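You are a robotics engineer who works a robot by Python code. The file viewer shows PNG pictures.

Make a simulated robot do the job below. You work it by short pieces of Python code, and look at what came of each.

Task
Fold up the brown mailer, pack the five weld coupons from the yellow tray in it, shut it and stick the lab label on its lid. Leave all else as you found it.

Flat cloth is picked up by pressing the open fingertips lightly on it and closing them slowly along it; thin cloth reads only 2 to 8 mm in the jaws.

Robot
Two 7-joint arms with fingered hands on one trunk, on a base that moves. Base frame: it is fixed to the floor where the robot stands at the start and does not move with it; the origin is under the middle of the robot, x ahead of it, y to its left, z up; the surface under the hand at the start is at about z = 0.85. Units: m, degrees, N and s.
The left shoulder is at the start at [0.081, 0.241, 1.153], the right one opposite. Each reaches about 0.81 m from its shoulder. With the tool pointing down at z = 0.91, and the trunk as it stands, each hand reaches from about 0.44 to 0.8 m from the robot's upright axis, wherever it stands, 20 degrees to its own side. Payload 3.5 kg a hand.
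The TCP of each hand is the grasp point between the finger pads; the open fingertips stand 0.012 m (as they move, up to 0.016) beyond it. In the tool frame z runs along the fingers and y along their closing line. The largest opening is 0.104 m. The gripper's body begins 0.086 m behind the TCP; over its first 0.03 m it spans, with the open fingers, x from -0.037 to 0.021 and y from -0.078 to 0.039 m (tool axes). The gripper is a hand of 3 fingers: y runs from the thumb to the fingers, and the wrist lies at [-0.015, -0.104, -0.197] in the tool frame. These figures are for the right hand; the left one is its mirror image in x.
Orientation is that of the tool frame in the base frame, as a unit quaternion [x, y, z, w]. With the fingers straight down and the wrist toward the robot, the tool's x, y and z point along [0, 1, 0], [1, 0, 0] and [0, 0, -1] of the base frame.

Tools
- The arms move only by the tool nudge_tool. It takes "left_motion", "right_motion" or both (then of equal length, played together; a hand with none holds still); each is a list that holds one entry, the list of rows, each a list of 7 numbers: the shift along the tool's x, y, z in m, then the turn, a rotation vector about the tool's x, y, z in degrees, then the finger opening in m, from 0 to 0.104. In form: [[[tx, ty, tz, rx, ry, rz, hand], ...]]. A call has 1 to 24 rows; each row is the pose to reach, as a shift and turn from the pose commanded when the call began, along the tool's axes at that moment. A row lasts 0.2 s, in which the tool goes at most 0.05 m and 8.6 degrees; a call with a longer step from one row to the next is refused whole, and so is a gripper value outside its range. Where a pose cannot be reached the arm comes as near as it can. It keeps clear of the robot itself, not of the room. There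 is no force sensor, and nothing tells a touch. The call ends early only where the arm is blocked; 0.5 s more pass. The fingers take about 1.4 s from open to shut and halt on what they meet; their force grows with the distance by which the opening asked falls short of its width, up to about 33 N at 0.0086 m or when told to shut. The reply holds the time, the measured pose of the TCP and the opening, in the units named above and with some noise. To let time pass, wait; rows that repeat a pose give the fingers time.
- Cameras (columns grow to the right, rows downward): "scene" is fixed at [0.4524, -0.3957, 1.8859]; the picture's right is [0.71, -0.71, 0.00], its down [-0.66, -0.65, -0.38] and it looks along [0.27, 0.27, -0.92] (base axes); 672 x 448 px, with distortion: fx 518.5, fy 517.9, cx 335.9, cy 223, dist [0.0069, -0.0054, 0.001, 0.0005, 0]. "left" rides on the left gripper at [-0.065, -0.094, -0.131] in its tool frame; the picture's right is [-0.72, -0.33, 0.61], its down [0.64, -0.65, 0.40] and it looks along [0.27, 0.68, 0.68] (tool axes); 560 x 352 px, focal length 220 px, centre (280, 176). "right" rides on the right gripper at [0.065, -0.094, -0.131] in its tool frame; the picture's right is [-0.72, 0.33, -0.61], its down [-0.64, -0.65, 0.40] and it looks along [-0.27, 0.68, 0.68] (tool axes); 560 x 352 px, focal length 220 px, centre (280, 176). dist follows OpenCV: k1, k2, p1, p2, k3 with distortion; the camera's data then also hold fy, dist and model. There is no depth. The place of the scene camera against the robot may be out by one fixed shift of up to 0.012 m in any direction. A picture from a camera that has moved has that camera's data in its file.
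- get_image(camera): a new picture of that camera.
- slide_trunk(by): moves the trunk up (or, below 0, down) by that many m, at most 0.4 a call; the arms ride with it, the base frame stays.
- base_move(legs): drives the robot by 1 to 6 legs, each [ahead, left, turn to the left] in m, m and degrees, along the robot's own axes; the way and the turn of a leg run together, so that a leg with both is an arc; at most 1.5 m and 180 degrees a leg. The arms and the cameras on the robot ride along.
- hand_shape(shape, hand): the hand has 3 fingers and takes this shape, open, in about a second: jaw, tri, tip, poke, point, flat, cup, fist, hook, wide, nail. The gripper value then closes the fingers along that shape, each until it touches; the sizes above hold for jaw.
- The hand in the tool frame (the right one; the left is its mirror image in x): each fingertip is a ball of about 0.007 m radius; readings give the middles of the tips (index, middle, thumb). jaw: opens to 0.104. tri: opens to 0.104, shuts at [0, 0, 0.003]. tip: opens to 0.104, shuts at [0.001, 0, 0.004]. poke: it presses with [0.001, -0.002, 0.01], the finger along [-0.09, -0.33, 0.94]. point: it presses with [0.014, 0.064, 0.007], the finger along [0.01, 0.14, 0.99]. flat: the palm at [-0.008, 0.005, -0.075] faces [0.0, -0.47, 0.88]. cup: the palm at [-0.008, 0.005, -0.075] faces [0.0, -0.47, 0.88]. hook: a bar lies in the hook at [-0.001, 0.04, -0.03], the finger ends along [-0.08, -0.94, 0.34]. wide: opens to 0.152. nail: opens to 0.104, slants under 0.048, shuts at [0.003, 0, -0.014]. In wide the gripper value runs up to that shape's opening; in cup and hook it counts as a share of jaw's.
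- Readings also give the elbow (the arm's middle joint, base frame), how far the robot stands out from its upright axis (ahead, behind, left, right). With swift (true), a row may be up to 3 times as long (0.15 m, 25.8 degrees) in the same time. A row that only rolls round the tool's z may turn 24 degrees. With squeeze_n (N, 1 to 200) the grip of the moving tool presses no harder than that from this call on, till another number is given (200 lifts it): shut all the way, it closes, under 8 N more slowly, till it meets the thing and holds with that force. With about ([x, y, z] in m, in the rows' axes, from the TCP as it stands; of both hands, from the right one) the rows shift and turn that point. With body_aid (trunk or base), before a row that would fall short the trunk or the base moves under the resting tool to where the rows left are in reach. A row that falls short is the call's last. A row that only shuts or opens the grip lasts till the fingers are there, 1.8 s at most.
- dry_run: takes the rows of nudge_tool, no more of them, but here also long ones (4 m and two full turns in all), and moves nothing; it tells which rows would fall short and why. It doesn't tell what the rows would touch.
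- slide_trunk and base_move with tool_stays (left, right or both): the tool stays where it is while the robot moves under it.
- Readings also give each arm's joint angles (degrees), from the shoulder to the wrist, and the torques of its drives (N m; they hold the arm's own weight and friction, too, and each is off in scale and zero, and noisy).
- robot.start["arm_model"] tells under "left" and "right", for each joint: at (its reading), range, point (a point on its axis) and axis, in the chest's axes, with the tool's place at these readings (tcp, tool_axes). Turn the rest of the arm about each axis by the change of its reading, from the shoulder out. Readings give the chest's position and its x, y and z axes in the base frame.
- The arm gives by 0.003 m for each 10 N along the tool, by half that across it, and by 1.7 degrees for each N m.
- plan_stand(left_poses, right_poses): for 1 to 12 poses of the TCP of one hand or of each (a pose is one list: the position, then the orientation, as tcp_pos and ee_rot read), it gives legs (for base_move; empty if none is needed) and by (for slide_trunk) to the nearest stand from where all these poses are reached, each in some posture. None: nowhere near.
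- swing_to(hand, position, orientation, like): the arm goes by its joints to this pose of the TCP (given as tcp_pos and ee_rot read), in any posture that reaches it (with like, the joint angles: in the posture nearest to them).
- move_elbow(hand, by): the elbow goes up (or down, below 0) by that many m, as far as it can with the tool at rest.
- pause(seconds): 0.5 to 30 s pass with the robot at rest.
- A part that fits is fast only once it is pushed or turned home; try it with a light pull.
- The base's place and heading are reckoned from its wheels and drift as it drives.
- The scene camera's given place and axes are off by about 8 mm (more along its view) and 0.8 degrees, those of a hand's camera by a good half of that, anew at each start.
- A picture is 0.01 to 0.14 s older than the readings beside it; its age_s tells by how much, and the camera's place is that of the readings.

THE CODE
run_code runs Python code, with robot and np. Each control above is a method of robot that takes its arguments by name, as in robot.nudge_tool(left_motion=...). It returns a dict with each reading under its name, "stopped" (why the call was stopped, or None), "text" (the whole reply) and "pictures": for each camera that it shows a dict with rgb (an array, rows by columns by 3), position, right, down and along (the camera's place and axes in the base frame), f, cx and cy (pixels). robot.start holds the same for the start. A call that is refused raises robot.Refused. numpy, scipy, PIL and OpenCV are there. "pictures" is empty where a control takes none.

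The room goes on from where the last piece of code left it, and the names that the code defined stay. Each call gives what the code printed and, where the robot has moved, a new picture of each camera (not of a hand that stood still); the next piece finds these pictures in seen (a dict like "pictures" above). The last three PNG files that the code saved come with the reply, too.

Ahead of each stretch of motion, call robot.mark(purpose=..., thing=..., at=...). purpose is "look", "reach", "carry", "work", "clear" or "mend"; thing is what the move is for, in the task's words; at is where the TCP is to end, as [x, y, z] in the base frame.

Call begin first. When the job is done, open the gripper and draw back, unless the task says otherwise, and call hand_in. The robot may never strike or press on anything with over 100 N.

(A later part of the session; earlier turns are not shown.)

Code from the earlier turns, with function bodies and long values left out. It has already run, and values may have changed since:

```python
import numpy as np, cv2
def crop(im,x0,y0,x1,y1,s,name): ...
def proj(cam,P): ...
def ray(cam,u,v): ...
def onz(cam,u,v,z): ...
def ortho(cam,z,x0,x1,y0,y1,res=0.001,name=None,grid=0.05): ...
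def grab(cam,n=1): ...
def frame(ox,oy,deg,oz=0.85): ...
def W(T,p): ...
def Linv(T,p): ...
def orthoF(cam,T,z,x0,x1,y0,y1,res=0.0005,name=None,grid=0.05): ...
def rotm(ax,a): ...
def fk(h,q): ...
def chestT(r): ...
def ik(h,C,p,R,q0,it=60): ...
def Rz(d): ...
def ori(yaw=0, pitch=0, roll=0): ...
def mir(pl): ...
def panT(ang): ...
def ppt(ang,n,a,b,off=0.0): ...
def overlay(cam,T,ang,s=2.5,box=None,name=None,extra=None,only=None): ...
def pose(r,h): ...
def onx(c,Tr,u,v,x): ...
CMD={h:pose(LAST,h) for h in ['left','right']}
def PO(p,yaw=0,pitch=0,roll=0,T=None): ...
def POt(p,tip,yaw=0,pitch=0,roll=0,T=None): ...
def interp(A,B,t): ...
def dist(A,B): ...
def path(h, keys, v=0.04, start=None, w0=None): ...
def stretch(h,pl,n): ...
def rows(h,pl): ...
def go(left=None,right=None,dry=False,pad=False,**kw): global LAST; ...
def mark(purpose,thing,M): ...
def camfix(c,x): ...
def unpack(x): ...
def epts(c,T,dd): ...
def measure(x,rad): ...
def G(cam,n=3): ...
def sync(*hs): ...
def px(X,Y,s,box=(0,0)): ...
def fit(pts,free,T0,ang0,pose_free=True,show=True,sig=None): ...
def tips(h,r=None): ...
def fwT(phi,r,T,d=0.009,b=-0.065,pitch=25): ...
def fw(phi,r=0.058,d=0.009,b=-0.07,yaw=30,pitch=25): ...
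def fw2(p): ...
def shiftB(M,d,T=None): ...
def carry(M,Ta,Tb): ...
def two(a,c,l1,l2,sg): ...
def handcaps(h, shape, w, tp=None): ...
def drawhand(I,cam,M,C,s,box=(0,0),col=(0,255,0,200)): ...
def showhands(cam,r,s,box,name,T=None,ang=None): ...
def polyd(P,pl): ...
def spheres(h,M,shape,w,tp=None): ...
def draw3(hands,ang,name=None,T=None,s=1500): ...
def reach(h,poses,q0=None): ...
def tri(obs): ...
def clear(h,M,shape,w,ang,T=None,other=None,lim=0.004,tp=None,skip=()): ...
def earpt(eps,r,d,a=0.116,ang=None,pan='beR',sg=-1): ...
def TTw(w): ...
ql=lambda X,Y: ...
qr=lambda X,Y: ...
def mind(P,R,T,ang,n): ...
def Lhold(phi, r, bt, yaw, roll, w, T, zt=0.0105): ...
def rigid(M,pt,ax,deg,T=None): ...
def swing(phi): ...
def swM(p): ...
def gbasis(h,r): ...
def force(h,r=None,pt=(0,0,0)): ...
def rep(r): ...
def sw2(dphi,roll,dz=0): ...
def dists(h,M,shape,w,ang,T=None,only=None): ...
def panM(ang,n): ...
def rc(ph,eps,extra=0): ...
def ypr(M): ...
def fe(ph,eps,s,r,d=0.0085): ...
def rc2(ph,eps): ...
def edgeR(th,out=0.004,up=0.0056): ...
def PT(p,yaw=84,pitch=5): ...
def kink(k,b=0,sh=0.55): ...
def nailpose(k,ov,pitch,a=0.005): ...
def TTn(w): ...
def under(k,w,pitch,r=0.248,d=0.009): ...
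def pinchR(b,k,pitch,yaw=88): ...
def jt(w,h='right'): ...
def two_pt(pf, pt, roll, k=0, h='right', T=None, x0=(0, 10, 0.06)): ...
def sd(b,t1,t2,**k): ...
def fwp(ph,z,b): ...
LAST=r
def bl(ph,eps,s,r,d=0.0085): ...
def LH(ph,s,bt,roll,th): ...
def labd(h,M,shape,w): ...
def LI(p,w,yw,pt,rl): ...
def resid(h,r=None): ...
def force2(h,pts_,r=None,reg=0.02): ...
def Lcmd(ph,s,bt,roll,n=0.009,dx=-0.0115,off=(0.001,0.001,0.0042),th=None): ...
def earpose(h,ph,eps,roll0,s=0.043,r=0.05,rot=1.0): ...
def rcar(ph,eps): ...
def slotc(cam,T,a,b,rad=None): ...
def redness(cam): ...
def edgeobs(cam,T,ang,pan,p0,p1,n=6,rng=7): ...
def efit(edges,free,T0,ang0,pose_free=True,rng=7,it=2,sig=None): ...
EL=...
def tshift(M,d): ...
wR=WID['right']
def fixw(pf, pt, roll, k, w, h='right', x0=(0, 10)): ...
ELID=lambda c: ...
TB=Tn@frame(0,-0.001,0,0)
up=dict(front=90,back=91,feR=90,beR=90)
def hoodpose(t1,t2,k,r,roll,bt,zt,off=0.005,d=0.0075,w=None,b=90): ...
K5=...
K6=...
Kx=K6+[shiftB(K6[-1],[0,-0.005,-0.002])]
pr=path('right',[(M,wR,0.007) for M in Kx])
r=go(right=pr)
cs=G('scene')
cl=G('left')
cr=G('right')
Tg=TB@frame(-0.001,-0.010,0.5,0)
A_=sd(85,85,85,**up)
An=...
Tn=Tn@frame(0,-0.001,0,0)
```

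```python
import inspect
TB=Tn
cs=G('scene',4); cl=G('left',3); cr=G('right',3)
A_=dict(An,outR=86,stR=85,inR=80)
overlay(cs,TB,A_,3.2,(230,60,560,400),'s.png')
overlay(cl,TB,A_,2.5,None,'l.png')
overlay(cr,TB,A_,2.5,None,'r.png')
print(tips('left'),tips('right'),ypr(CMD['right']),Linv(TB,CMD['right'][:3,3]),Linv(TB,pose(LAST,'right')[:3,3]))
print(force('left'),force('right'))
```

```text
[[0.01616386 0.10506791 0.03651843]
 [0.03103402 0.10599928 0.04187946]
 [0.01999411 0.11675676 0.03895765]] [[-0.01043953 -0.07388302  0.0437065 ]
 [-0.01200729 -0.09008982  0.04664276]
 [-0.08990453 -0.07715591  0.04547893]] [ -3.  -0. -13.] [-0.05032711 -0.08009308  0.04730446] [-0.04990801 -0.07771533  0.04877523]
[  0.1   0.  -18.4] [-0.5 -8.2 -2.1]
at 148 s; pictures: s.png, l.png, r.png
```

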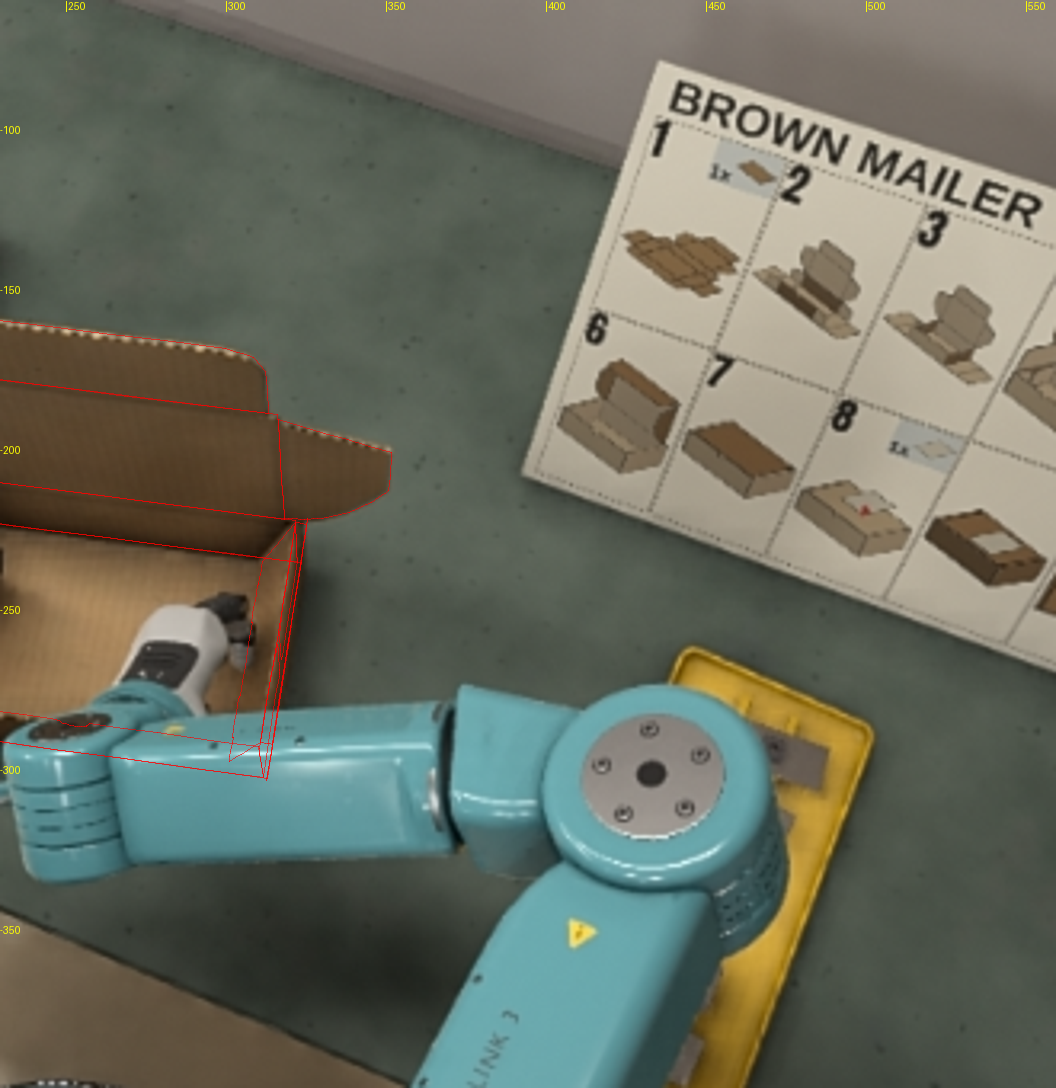

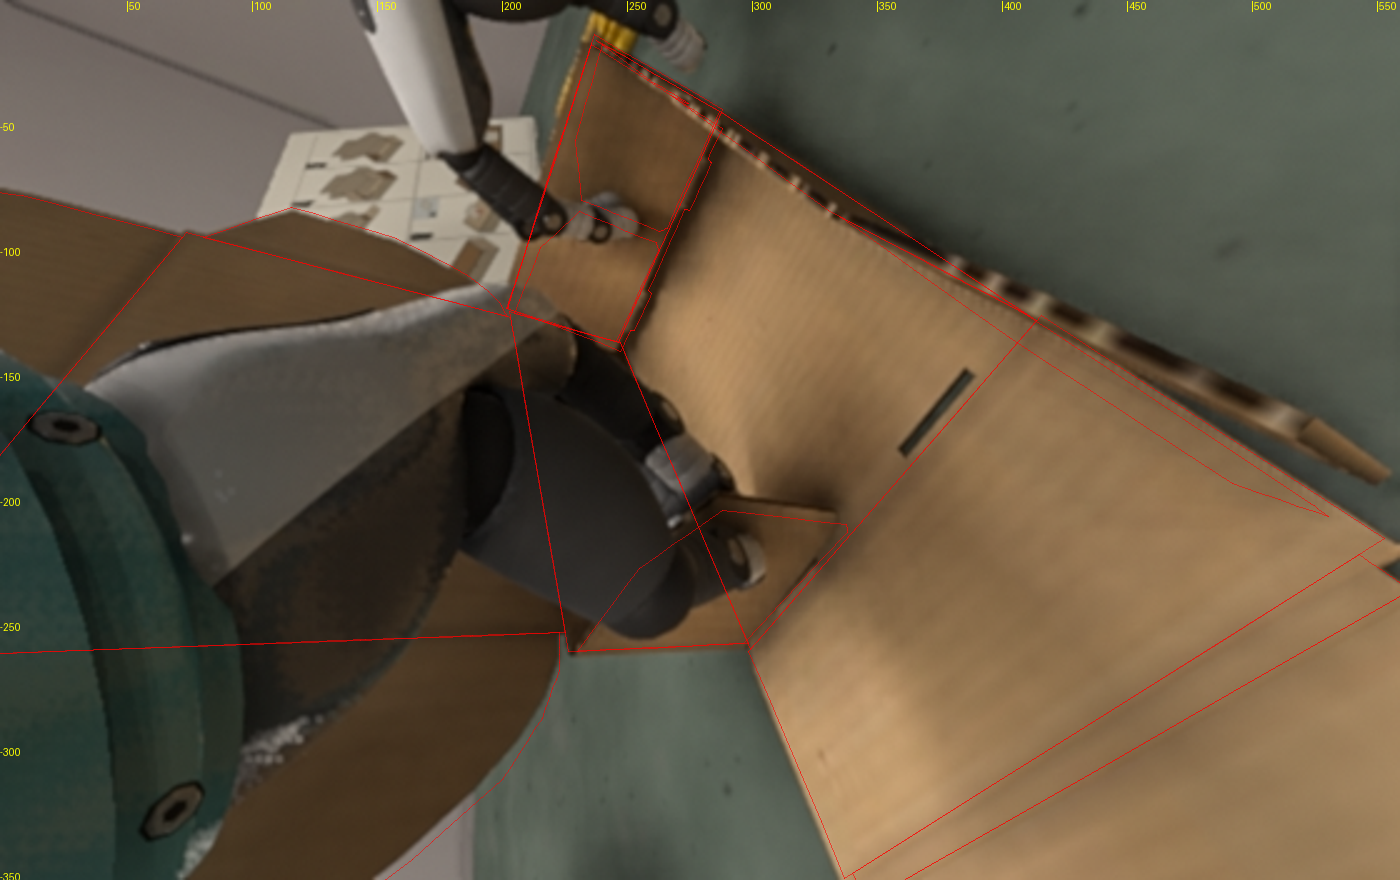

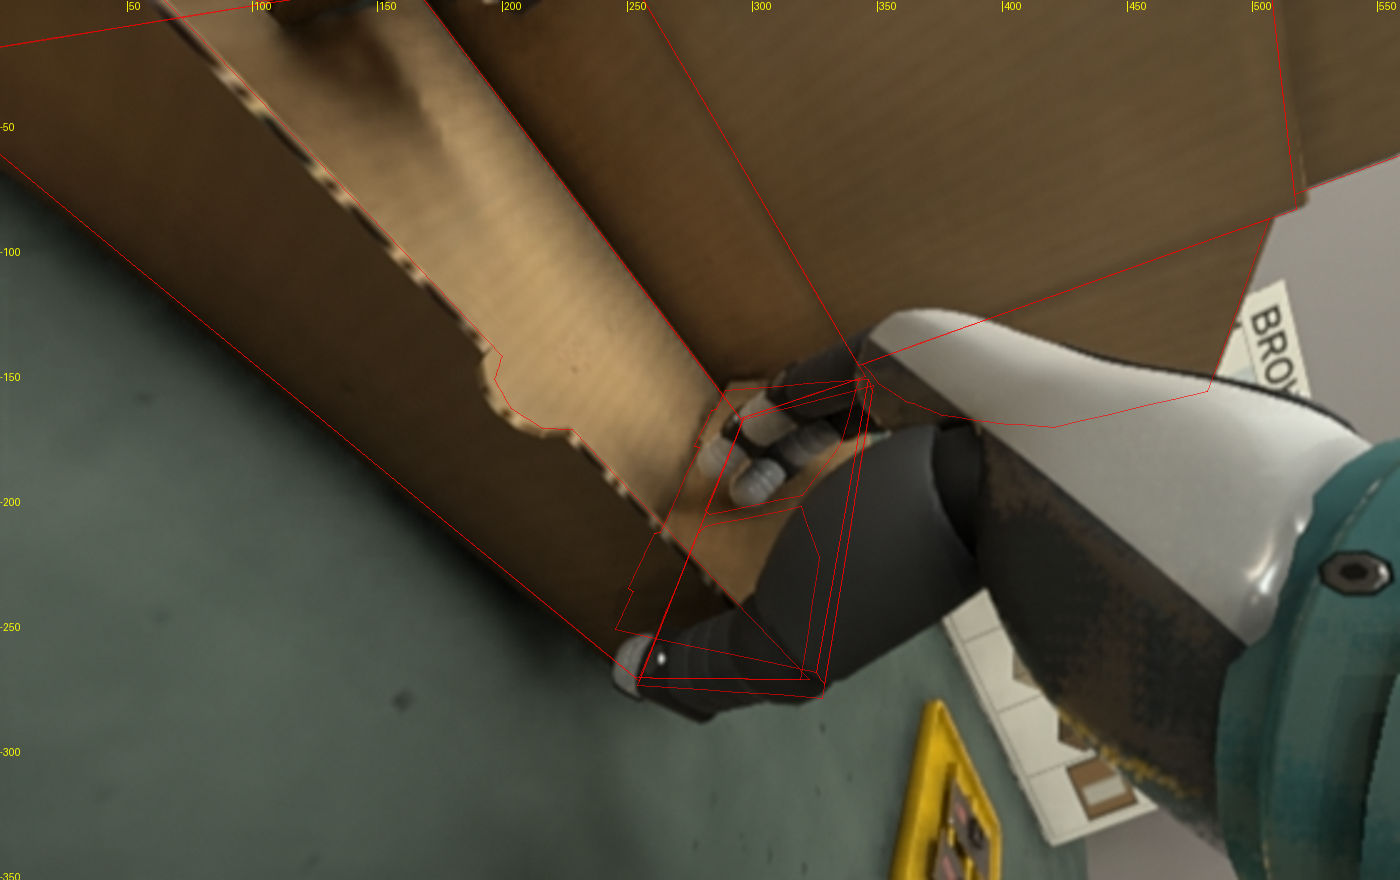

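```python
M0=CMD['right'].copy()
OLp=('left',pose(LAST,'left'),'jaw',0.0,LAST['left_fingertips'])
for d,A_ in [((0,0,0),dict(An,outR=86,stR=85,inR=80)),((0,-0.001,-0.028),dict(An,outR=88,stR=88,inR=84)),((0,-0.010,-0.028),dict(An,outR=90,stR=90,inR=88))]:
    M=shiftB(M0,d); print(np.round(Linv(TB,W(M,jt(wR))),4).tolist(),clear('right',M,'jaw',wR,A_,other=OLp,lim=0.008),reach('right',[M]))
```

```text
[[-0.0108, -0.0771, 0.0419], [-0.0116, -0.0936, 0.0457], [-0.0896, -0.0787, 0.045]] middle1|inR:-0 middle2|inR:6 thumb1|front:6 thumb2|front:7 [22]
[[-0.0108, -0.0781, 0.0139], [-0.0116, -0.0946, 0.0177], [-0.0896, -0.0797, 0.017]] thumb3|front:-4 middle1|inR:-3 middle2|inR:1 index1|base:4 thumb1|front:6 index1|table:7 thumb2|front:7 [24]
[[-0.0108, -0.0871, 0.0139], [-0.0116, -0.1036, 0.0177], [-0.0896, -0.0887, 0.017]] middle1|inR:-7 middle2|inR:-4 thumb3|front:-4 middle3|inR:-0 middle1|feR:-0 middle2|feR:2 middle1|outR:2 middle3|stR:4 middle2|outR:4 index1|base:4 middle3|feR:5 middle2|beR:5 middle3|beR:6 middle1|beR:6 thumb1|front:6 index1|table:7 thumb2|front:7 middle3|outR:7 [24]
at 148 s; pictures: none, as the robot has not moved
```

```python
tm=jt(wR)[1]
for yaw,pit,rol in [(-3,-8,-20),(-3,-12,-20),(0,-12,-22),(5,-12,-22)]:
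  for p,A_ in [((-0.0125,-0.0935,0.021),dict(An,outR=88,stR=88,inR=84)),((-0.0125,-0.1015,0.021),dict(An,outR=90,stR=90,inR=90))]:
    M=POt(p,tm,yaw,pit,rol); print(yaw,pit,rol,np.round(Linv(TB,W(M,jt(wR))),4).tolist(),clear('right',M,'jaw',wR,A_,other=OLp,lim=0.006),reach('right',[M]))
```

```text
-3 -8 -20 [[-0.0125, -0.0775, 0.0152], [-0.0125, -0.0935, 0.021], [-0.09, -0.0786, 0.0296]] thumb3|front:-2 middle1|inR:-2 thumb2|front:2 middle2|inR:4 index1|base:6 [24]
-3 -8 -20 [[-0.0125, -0.0855, 0.0152], [-0.0125, -0.1015, 0.021], [-0.09, -0.0866, 0.0296]] middle1|inR:-2 thumb3|front:-2 middle2|inR:1 middle1|feR:2 thumb2|front:2 middle1|outR:5 middle2|feR:5 index1|base:6 [24]
-3 -12 -20 [[-0.0129, -0.0775, 0.0153], [-0.0125, -0.0935, 0.021], [-0.0893, -0.0786, 0.0351]] middle1|inR:-2 thumb2|front:-1 thumb3|front:1 middle2|inR:4 thumb1|front:5 index1|base:6 [26]
-3 -12 -20 [[-0.0129, -0.0855, 0.0153], [-0.0125, -0.1015, 0.021], [-0.0893, -0.0866, 0.0351]] middle1|inR:-2 thumb2|front:-1 thumb3|front:1 middle2|inR:1 middle1|feR:2 middle1|outR:5 thumb1|front:5 middle2|feR:5 index1|base:6 [26]
0 -12 -22 [[-0.0138, -0.0777, 0.0148], [-0.0125, -0.0935, 0.021], [-0.09, -0.0827, 0.0347]] middle1|inR:-2 thumb2|front:1 thumb3|front:1 middle2|inR:5 index1|base:5 thumb1|front:6 [25]
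0 -12 -22 [[-0.0138, -0.0857, 0.0148], [-0.0125, -0.1015, 0.021], [-0.09, -0.0907, 0.0347]] middle1|inR:-2 thumb2|front:1 thumb3|front:1 middle2|inR:2 middle1|feR:2 middle1|outR:5 index1|base:5 thumb1|front:6 [25]
5 -12 -22 [[-0.0152, -0.0779, 0.0148], [-0.0125, -0.0935, 0.021], [-0.0906, -0.0895, 0.0347]] middle1|inR:-2 thumb3|front:2 thumb2|front:3 index1|base:5 middle2|inR:5 [26]
5 -12 -22 [[-0.0152, -0.0859, 0.0148], [-0.0125, -0.1015, 0.021], [-0.0906, -0.0975, 0.0347]] middle1|inR:-2 thumb3|front:2 middle1|feR:2 middle2|inR:2 thumb2|front:3 middle1|outR:5 index1|base:5 [27]
at 148 s; pictures: none, as the robot has not moved
```

```python
M1=POt((-0.0125,-0.0935,0.021),tm,7,-11,-21)
print(clear('right',M1,'jaw',wR,dict(An,outR=88,stR=88,inR=84),other=OLp,lim=0.006))
mark('work','right side wall of the mailer',M1)
r=go(right=path('right',[(M1,wR,0.0065)]))
print(tips('right'),tips('left')); print(r['text'][:400])
```

```text
middle1|inR:-2 thumb3|front:2 thumb2|front:5 middle2|inR:5 index1|base:5
t 148.8 stopped None
  left box [0.0194 0.1052 0.0396] err mm [ 1.  -1.6 10. ] deg 1.0 w 0.0016 jaw q [46.3, 37.8, -51.4, 110.9, 57.7, -62.1, -36.6]
     tips [[-0.0044, 0.0006, 0.0017], [0.0109, 0.0016, 0.002], [0.0, -0.0111, 0.0007]] tq [2.51, 4.09, -0.53, -0.64, -0.04, -1.63, 0.17] elbow [-0.188  0.438  0.178]
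  right box [-0.0511 -0.0841  0.029 ] err mm [1.2 2.5 0.7] deg 1.0 w 0.0651 jaw q [96.5, 19.5, -115.0, 114.9, 49.7, -83.8, 82.1]
     tips [[0.0062, 0.0393, 0.0039], [-0.0121, 0.0398, 0.0039], [-0.0001, -0.04, 0.0033]] tq [13.17, 1.92, 2.95, -0.88, 0.02, -1.43, 0.18] elbow [-0.144 -0.294  0.346]
  TEXT: ["right joints allow a turn about the tool's z of: [110.0, -210.0]"]
  force L [ -0.7   0.8 -17.4] R [ 1.1 -7.1 -5.1]
[[-0.01451703 -0.07453577  0.01584724]
 [-0.01045374 -0.09121238  0.0222128 ]
 [-0.09036162 -0.09082017  0.03348124]] [[0.01593312 0.1046277  0.03641715]
 [0.03031756 0.10350414 0.04161383]
 [0.01980625 0.11630055 0.03886531]]
clock: 148.8
left_tcp_pos: [0.5417, 0.0526, 0.8909]
left_ee_rot: [0.931, 0.316, 0.173, -0.056]
left_gripper_width: 0.0016
left_shape: jaw
left_fingertips: [[-0.0044, 0.0006, 0.0017], [0.0109, 0.0016, 0.002], [0.0, -0.0111, 0.0007]]
left_joint angles: [46.3, 37.8, -51.4, 110.9, 57.7, -62.1, -36.6]
left_joint torques: [2.51, 4.09, -0.53, -0.64, -0.04, -1.63, 0.17]
left_elbow: [0.1739, 0.1868, 1.0296
at 149 s; pictures: scene, right
```

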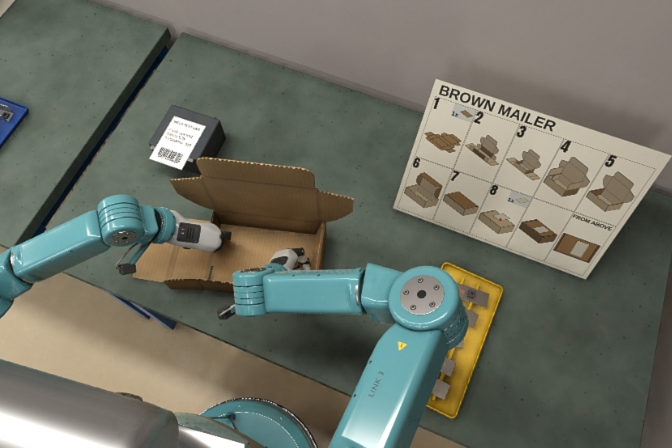

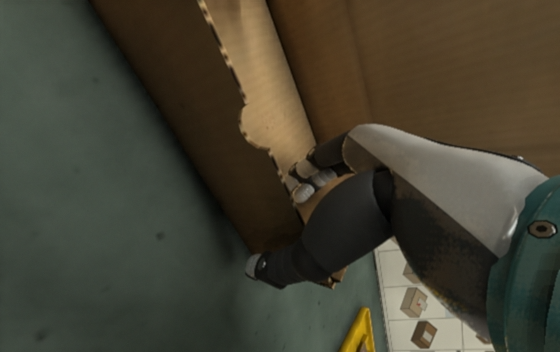

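```python
cs=G('scene',4); cl=G('left',3); cr=G('right',3)
A_=dict(An,outR=88,stR=87,inR=84)
T1,A1=efit([(cs,)+e for e in EL]+ELID(cs)+[(cl,)+e for e in EL[:0]],['back','lid'],TB,A_)
overlay(cs,TB,A_,4,(110,130,380,330),'s.png')
overlay(cl,TB,A_,5,(180,0,420,170),'l.png')
overlay(cr,TB,A_,5,(200,90,440,310),'r.png')
```

```text
n 56 shift [ 3.24 -3.48  1.13] {'back': np.float64(91.5), 'lid': np.float64(-1.5)} rms 1.59
at 149 s; pictures: s.png, l.png, r.png
```

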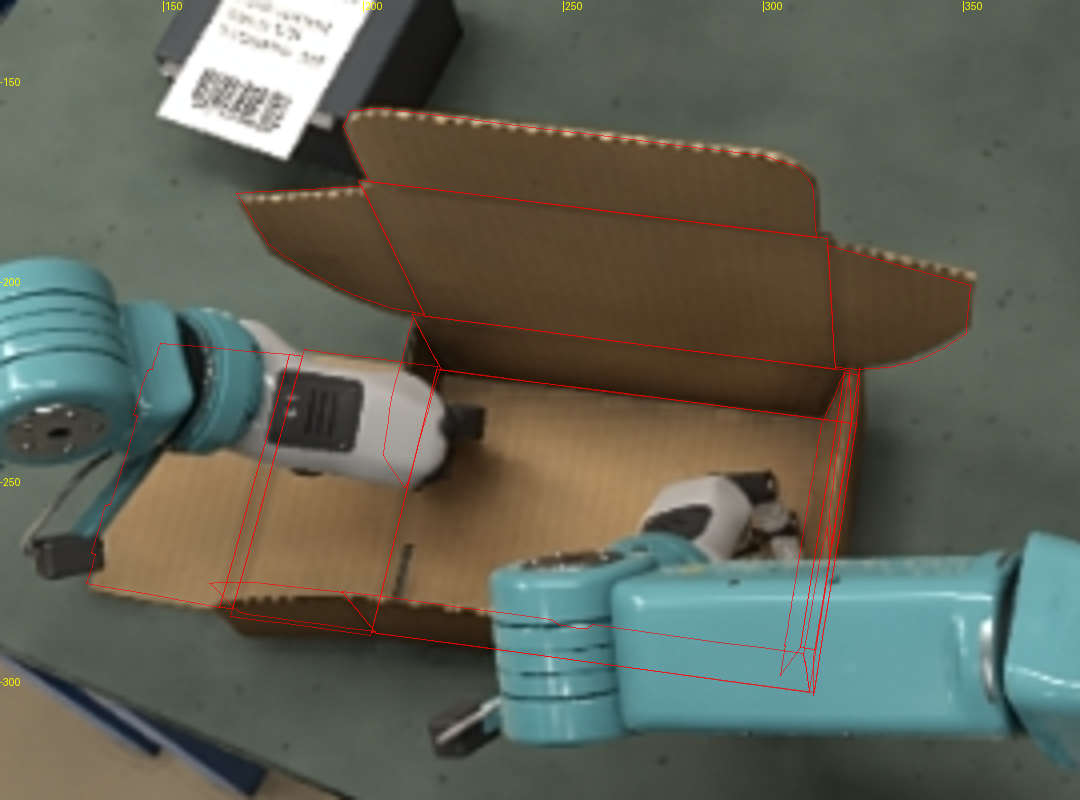

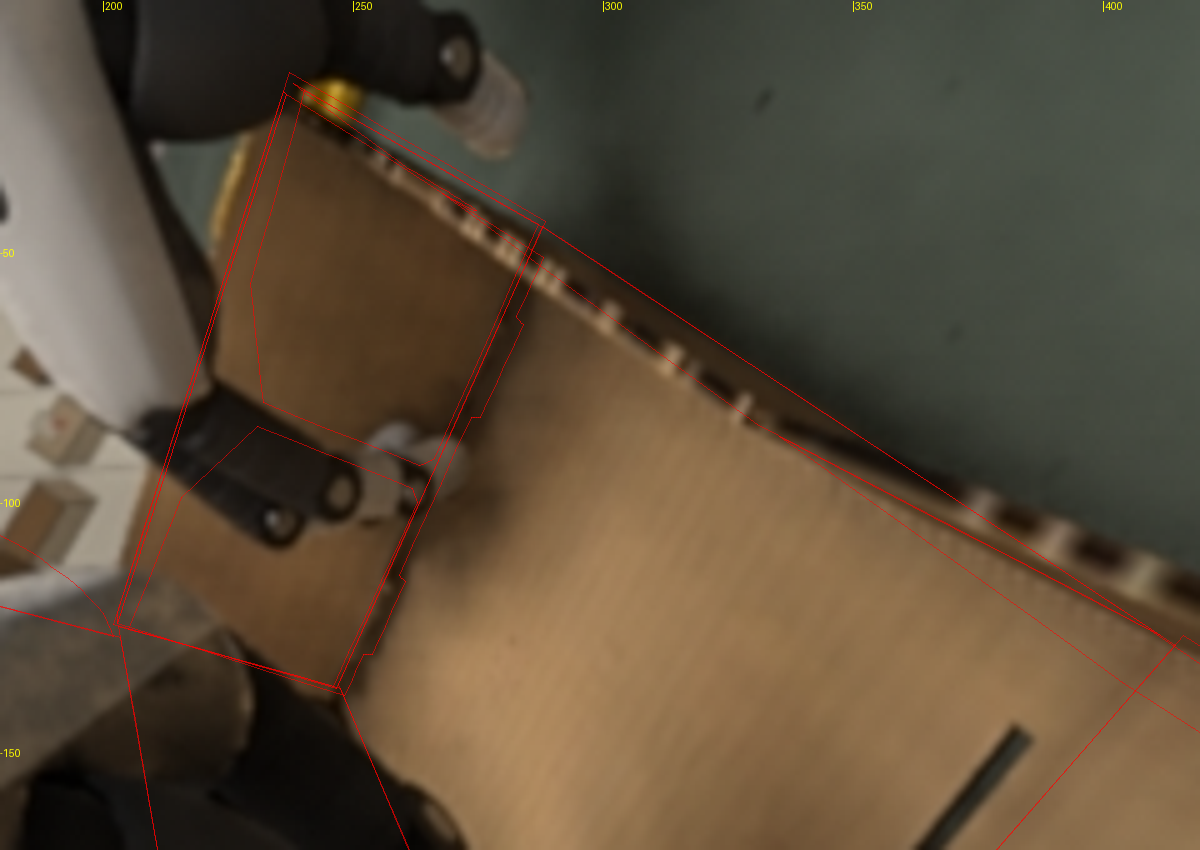

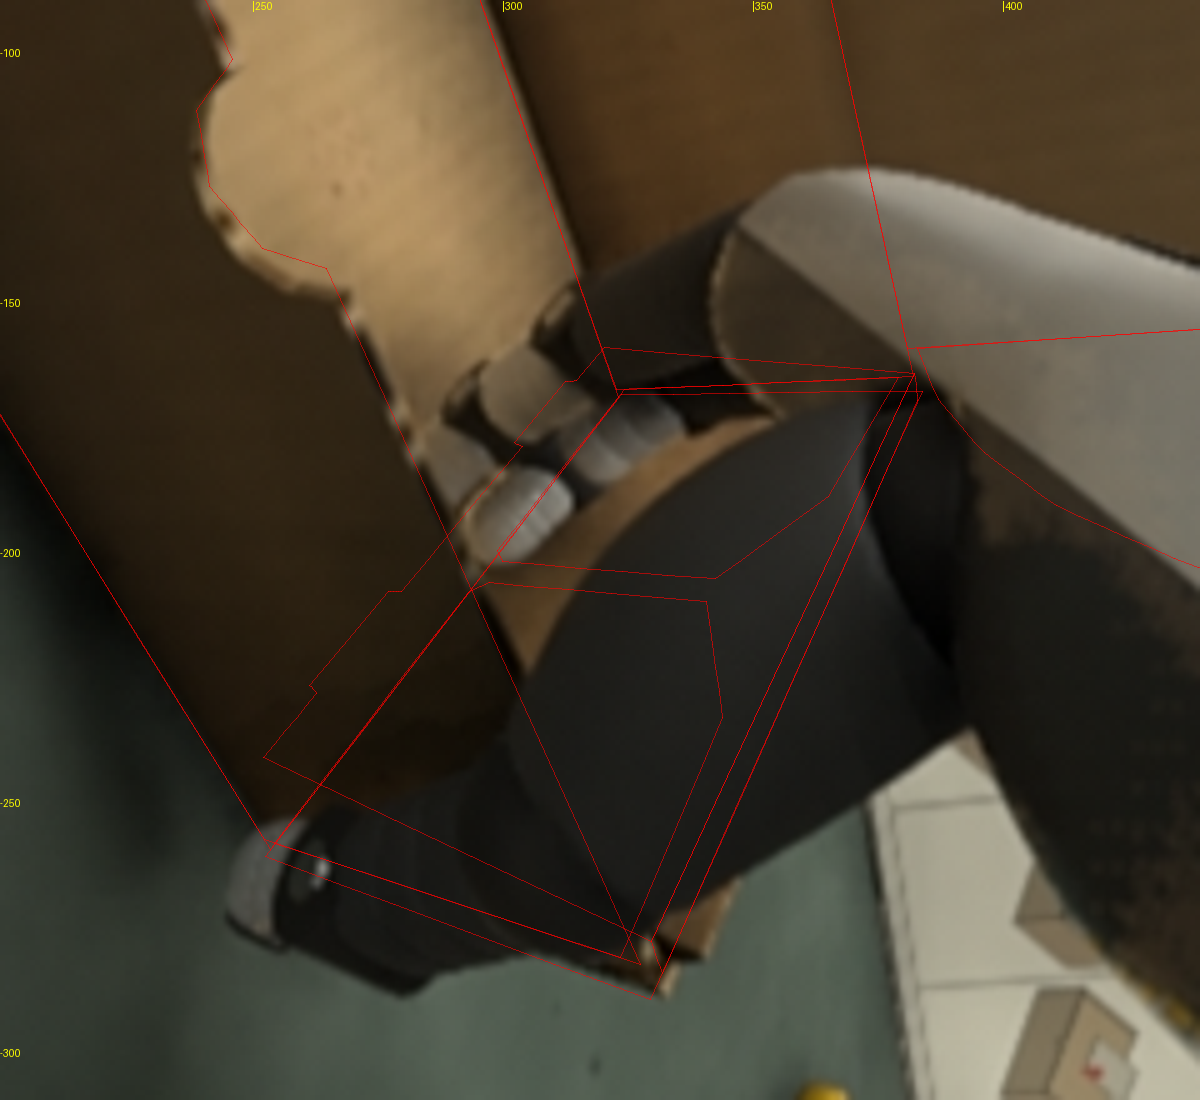

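```python
cl=G('left',8); cr=G('right',8)
def gam(cam,g=0.6):
    c=dict(cam); c['rgb']=(255*(np.asarray(cam['rgb'])/255.)**g).astype(np.uint8); return c
overlay(gam(cl),TB,None,7,(190,0,320,150),'l.png')
overlay(gam(cr),TB,None,10,(280,230,380,310),'r.png')
```

```text
at 149 s; pictures: l.png, r.png
```

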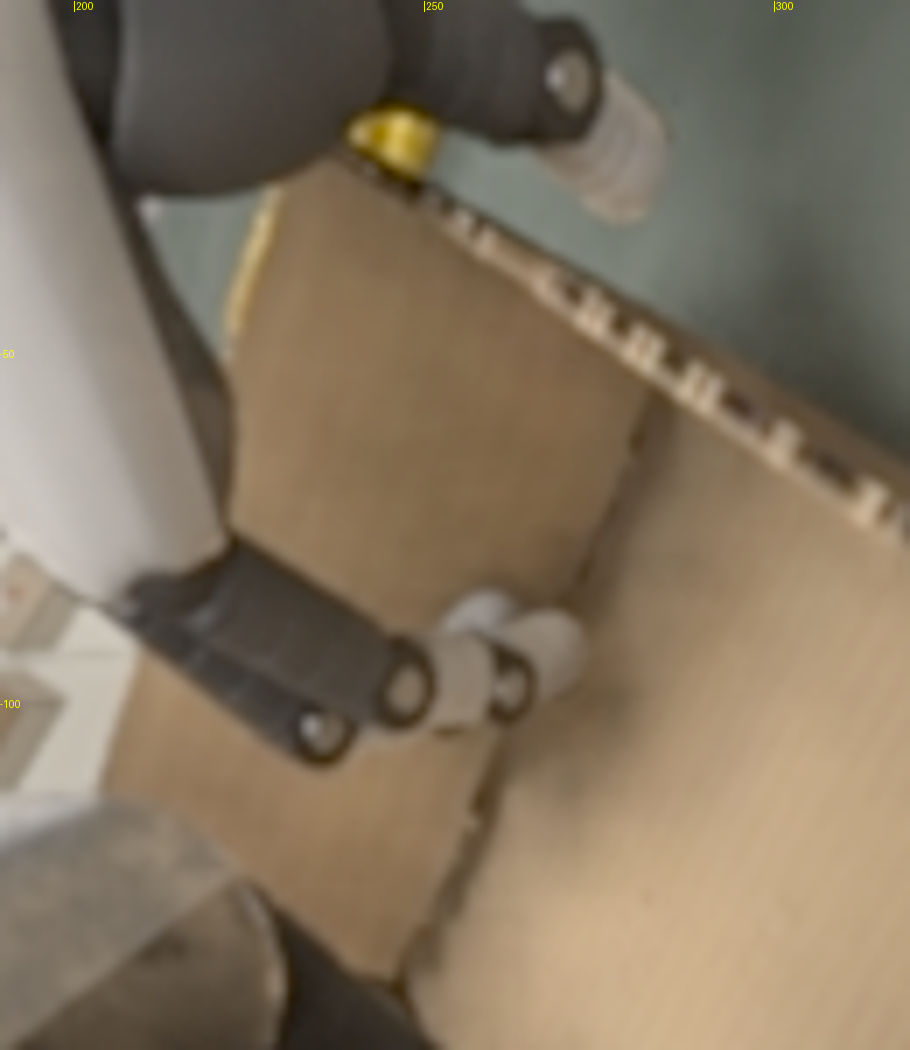

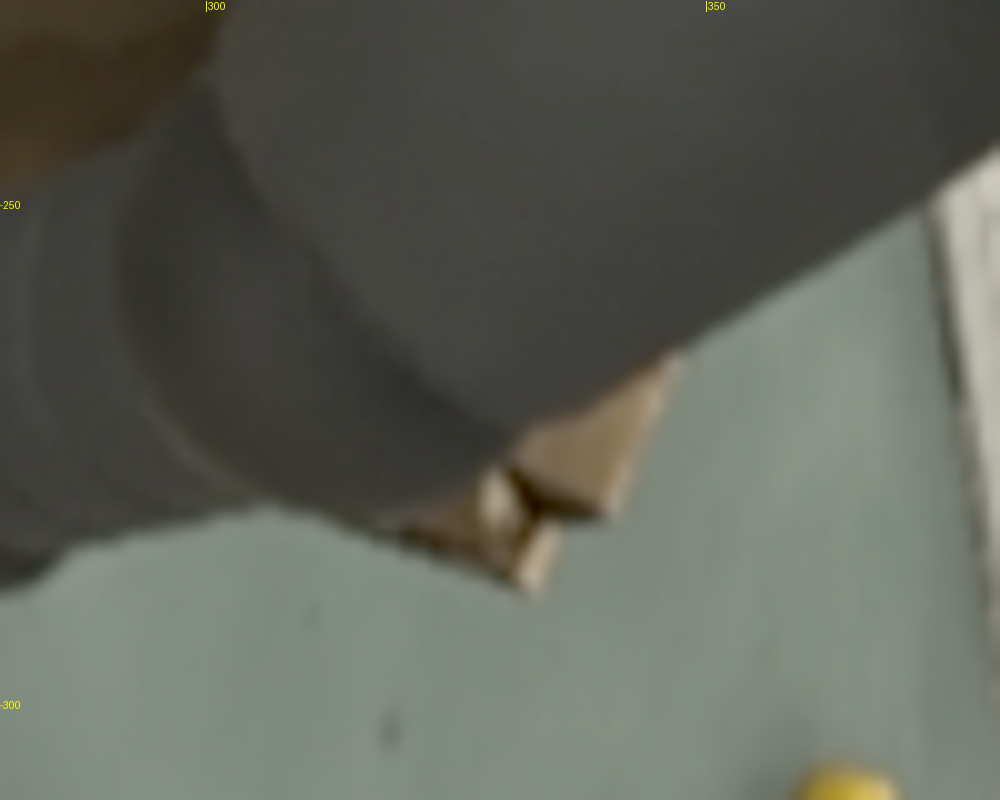

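```python
pts=[]
T2=TB@frame(0.0015,-0.002,0.8,0)
Aw=dict(An,outR=88,stR=50,inR=122)
overlay(cr,T2,Aw,10,(280,230,380,310),'r.png')
overlay(cl,T2,Aw,7,(190,0,320,150),'l.png')
def sq(yaw,pit,rol,w,A,B=-0.0935,z=0.021): return POt((A,B,z),jt(w)[1],yaw,pit,rol)
K=[(sq(15,-12,-20,0.076,-0.0140),0.076),(sq(23,-12,-18,0.078,-0.0155),0.078),(sq(31,-12,-16,0.078,-0.0165),0.078),(sq(39,-11,-14,0.078,-0.0175),0.078),(sq(47,-10,-12,0.078,-0.0185),0.078),(sq(55,-8,-9,0.078,-0.0195),0.078),(sq(63,-6,-7,0.078,-0.0205),0.078),(sq(71,-4,-4,0.078,-0.0215),0.078),(sq(79,-2,-2,0.078,-0.0225),0.078),(sq(86,0,0,0.078,-0.0235),0.078)]
for M,w in K: print(ypr(M),np.round(Linv(TB,W(M,jt(w))),4).tolist(),clear('right',M,'jaw',w,Aw,T=T2,other=OLp,lim=0.006))
print(reach('right',[k[0] for k in K]))
go(right=K,dry=True)
```

```text
[ 15. -12. -20.] [[-0.0193, -0.0784, 0.0153], [-0.014, -0.0935, 0.021], [-0.1033, -0.1062, 0.0376]] middle1|inR:2 index1|base:6
[ 23. -12. -18.] [[-0.0228, -0.079, 0.0159], [-0.0155, -0.0935, 0.021], [-0.1039, -0.1191, 0.0384]] middle1|inR:2
[ 31. -12. -16.] [[-0.0258, -0.08, 0.0164], [-0.0165, -0.0935, 0.021], [-0.1004, -0.1311, 0.0388]] middle1|inR:2
[ 39. -11. -14.] [[-0.0285, -0.0812, 0.017], [-0.0175, -0.0935, 0.021], [-0.0956, -0.1425, 0.0376]] middle1|inR:2
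[ 47. -10. -12.] [[-0.0311, -0.0826, 0.0175], [-0.0185, -0.0935, 0.021], [-0.0892, -0.153, 0.0363]] middle1|inR:2
[55. -8. -9.] [[-0.0335, -0.0842, 0.0184], [-0.0195, -0.0935, 0.021], [-0.0814, -0.1626, 0.0337]] middle1|inR:2
[63. -6. -7.] [[-0.0356, -0.086, 0.0189], [-0.0205, -0.0935, 0.021], [-0.0724, -0.1709, 0.0309]] middle1|inR:2
[71. -4. -4.] [[-0.0376, -0.0881, 0.0198], [-0.0215, -0.0935, 0.021], [-0.0622, -0.1776, 0.0282]] middle1|inR:2
[79. -2. -2.] [[-0.0392, -0.0903, 0.0204], [-0.0225, -0.0935, 0.021], [-0.0511, -0.1826, 0.0254]] middle1|inR:2 index1|inR:5 middle3|inR:6 middle3|stR:6
[86.  0.  0.] [[-0.0405, -0.0923, 0.021], [-0.0235, -0.0935, 0.021], [-0.041, -0.1855, 0.0225]] middle1|inR:2 middle3|inR:3 middle3|stR:3 index1|inR:3 index3|inR:5 index3|stR:5
[25, 22, 21, 21, 22, 24, 28, 34, 40, 47]
10 rows; every row is in reach
right fingertips at the last pose, as now bent (base frame): [[0.621, -0.146, 0.872], [0.635, -0.135, 0.871], [0.67, -0.208, 0.873]]
at 149 s; pictures: scene, r.png, l.png
```

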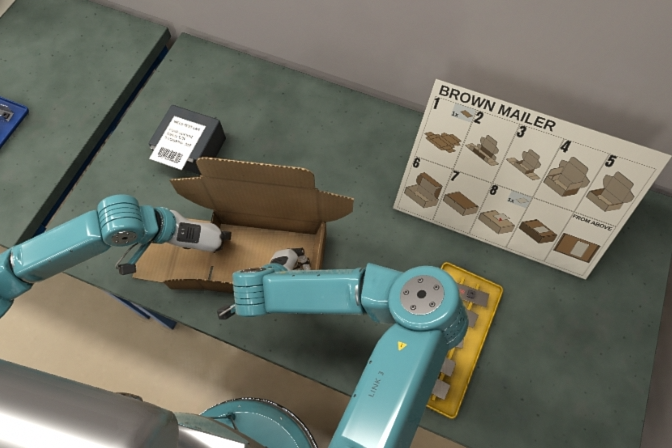

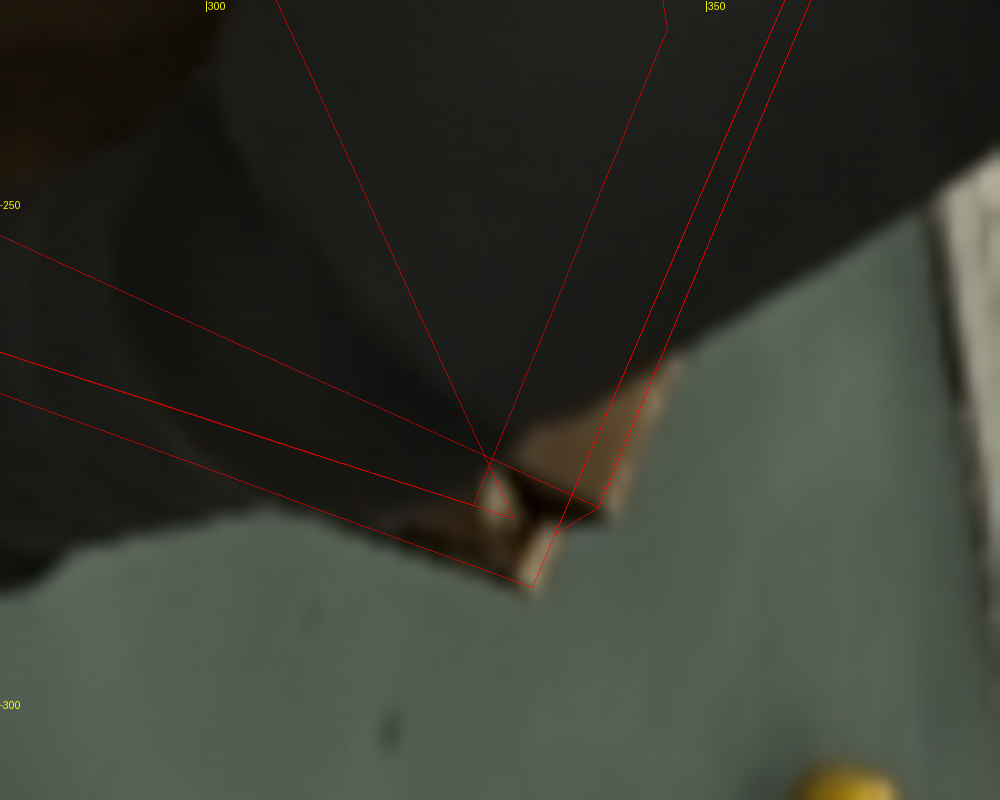

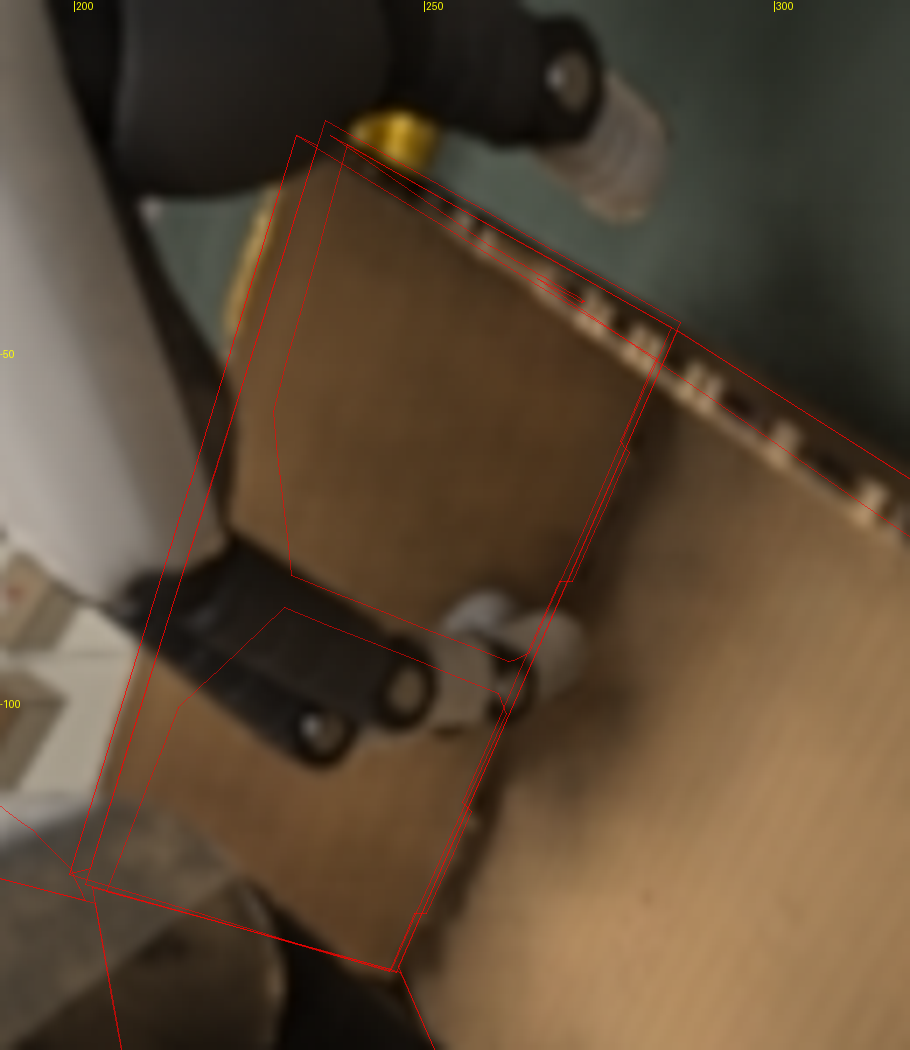

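```python
mark('work','right side wall of the mailer',K[-2][0])
r=go(right=K[:-1])
print(tips('right'),tips('left'))
```

```text
t 151.3 stopped None
  left box [0.0194 0.1053 0.0395] err mm [ 0.9 -1.5  9.9] deg 0.9 w 0.0016 jaw q [46.0, 37.7, -51.5, 110.7, 57.6, -61.9, -36.7]
     tips [[-0.0044, 0.0006, 0.0017], [0.0109, 0.0016, 0.002], [0.0, -0.0111, 0.0007]] tq [2.29, 3.47, -0.71, -1.44, -0.01, -1.61, 0.1] elbow [-0.187  0.439  0.181]
  right box [-0.0407 -0.136   0.0263] err mm [1.6 0.9 0. ] deg 0.2 w 0.0805 jaw q [96.7, 47.1, -116.2, 103.4, 108.6, -34.7, -45.3]
     tips [[0.0058, 0.0459, 0.0036], [-0.0106, 0.0469, 0.0037], [0.0007, -0.0468, 0.0034]] tq [14.08, 0.67, 5.2, -0.49, -0.15, -0.08, 0.23] elbow [-0.228 -0.411  0.347]
  TEXT: ["right joints allow a turn about the tool's z of: [10.0, -160.0]"]
  force L [  0.4  -0.2 -19.3] R [-0.2 -3.3 -1.8]
[[-0.0376639  -0.09000894  0.02083295]
 [-0.02137035 -0.09207645  0.02129755]
 [-0.04999325 -0.18195309  0.02452087]] [[0.01591312 0.10476677 0.03632057]
 [0.03030705 0.10366538 0.04149568]
 [0.01976244 0.11644326 0.03878885]]
at 151 s; pictures: scene, right
```

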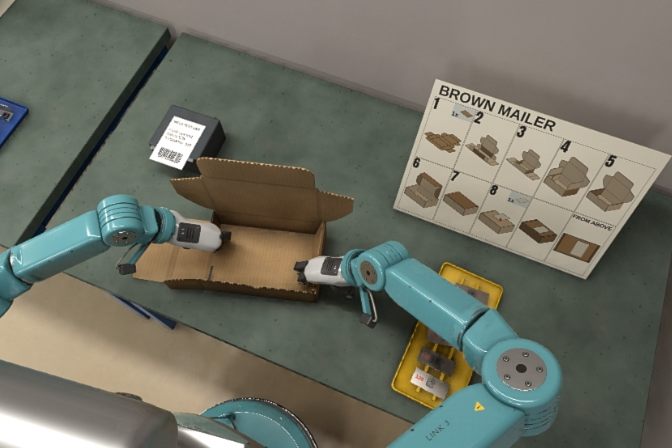

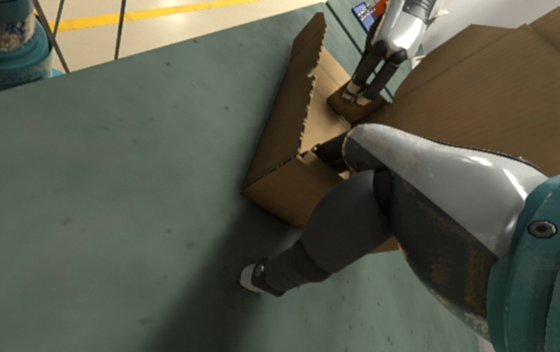

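```python
cs=G('scene',4); cl=G('left',3); cr=G('right',4)
overlay(cs,T2,Aw,4,(110,130,380,330),'s.png')
overlay(gam(cr),T2,Aw,5,(220,0,420,260),'r.png')
overlay(gam(cl),T2,Aw,7,(190,0,320,150),'l.png')
```

```text
at 151 s; pictures: s.png, r.png, l.png
```

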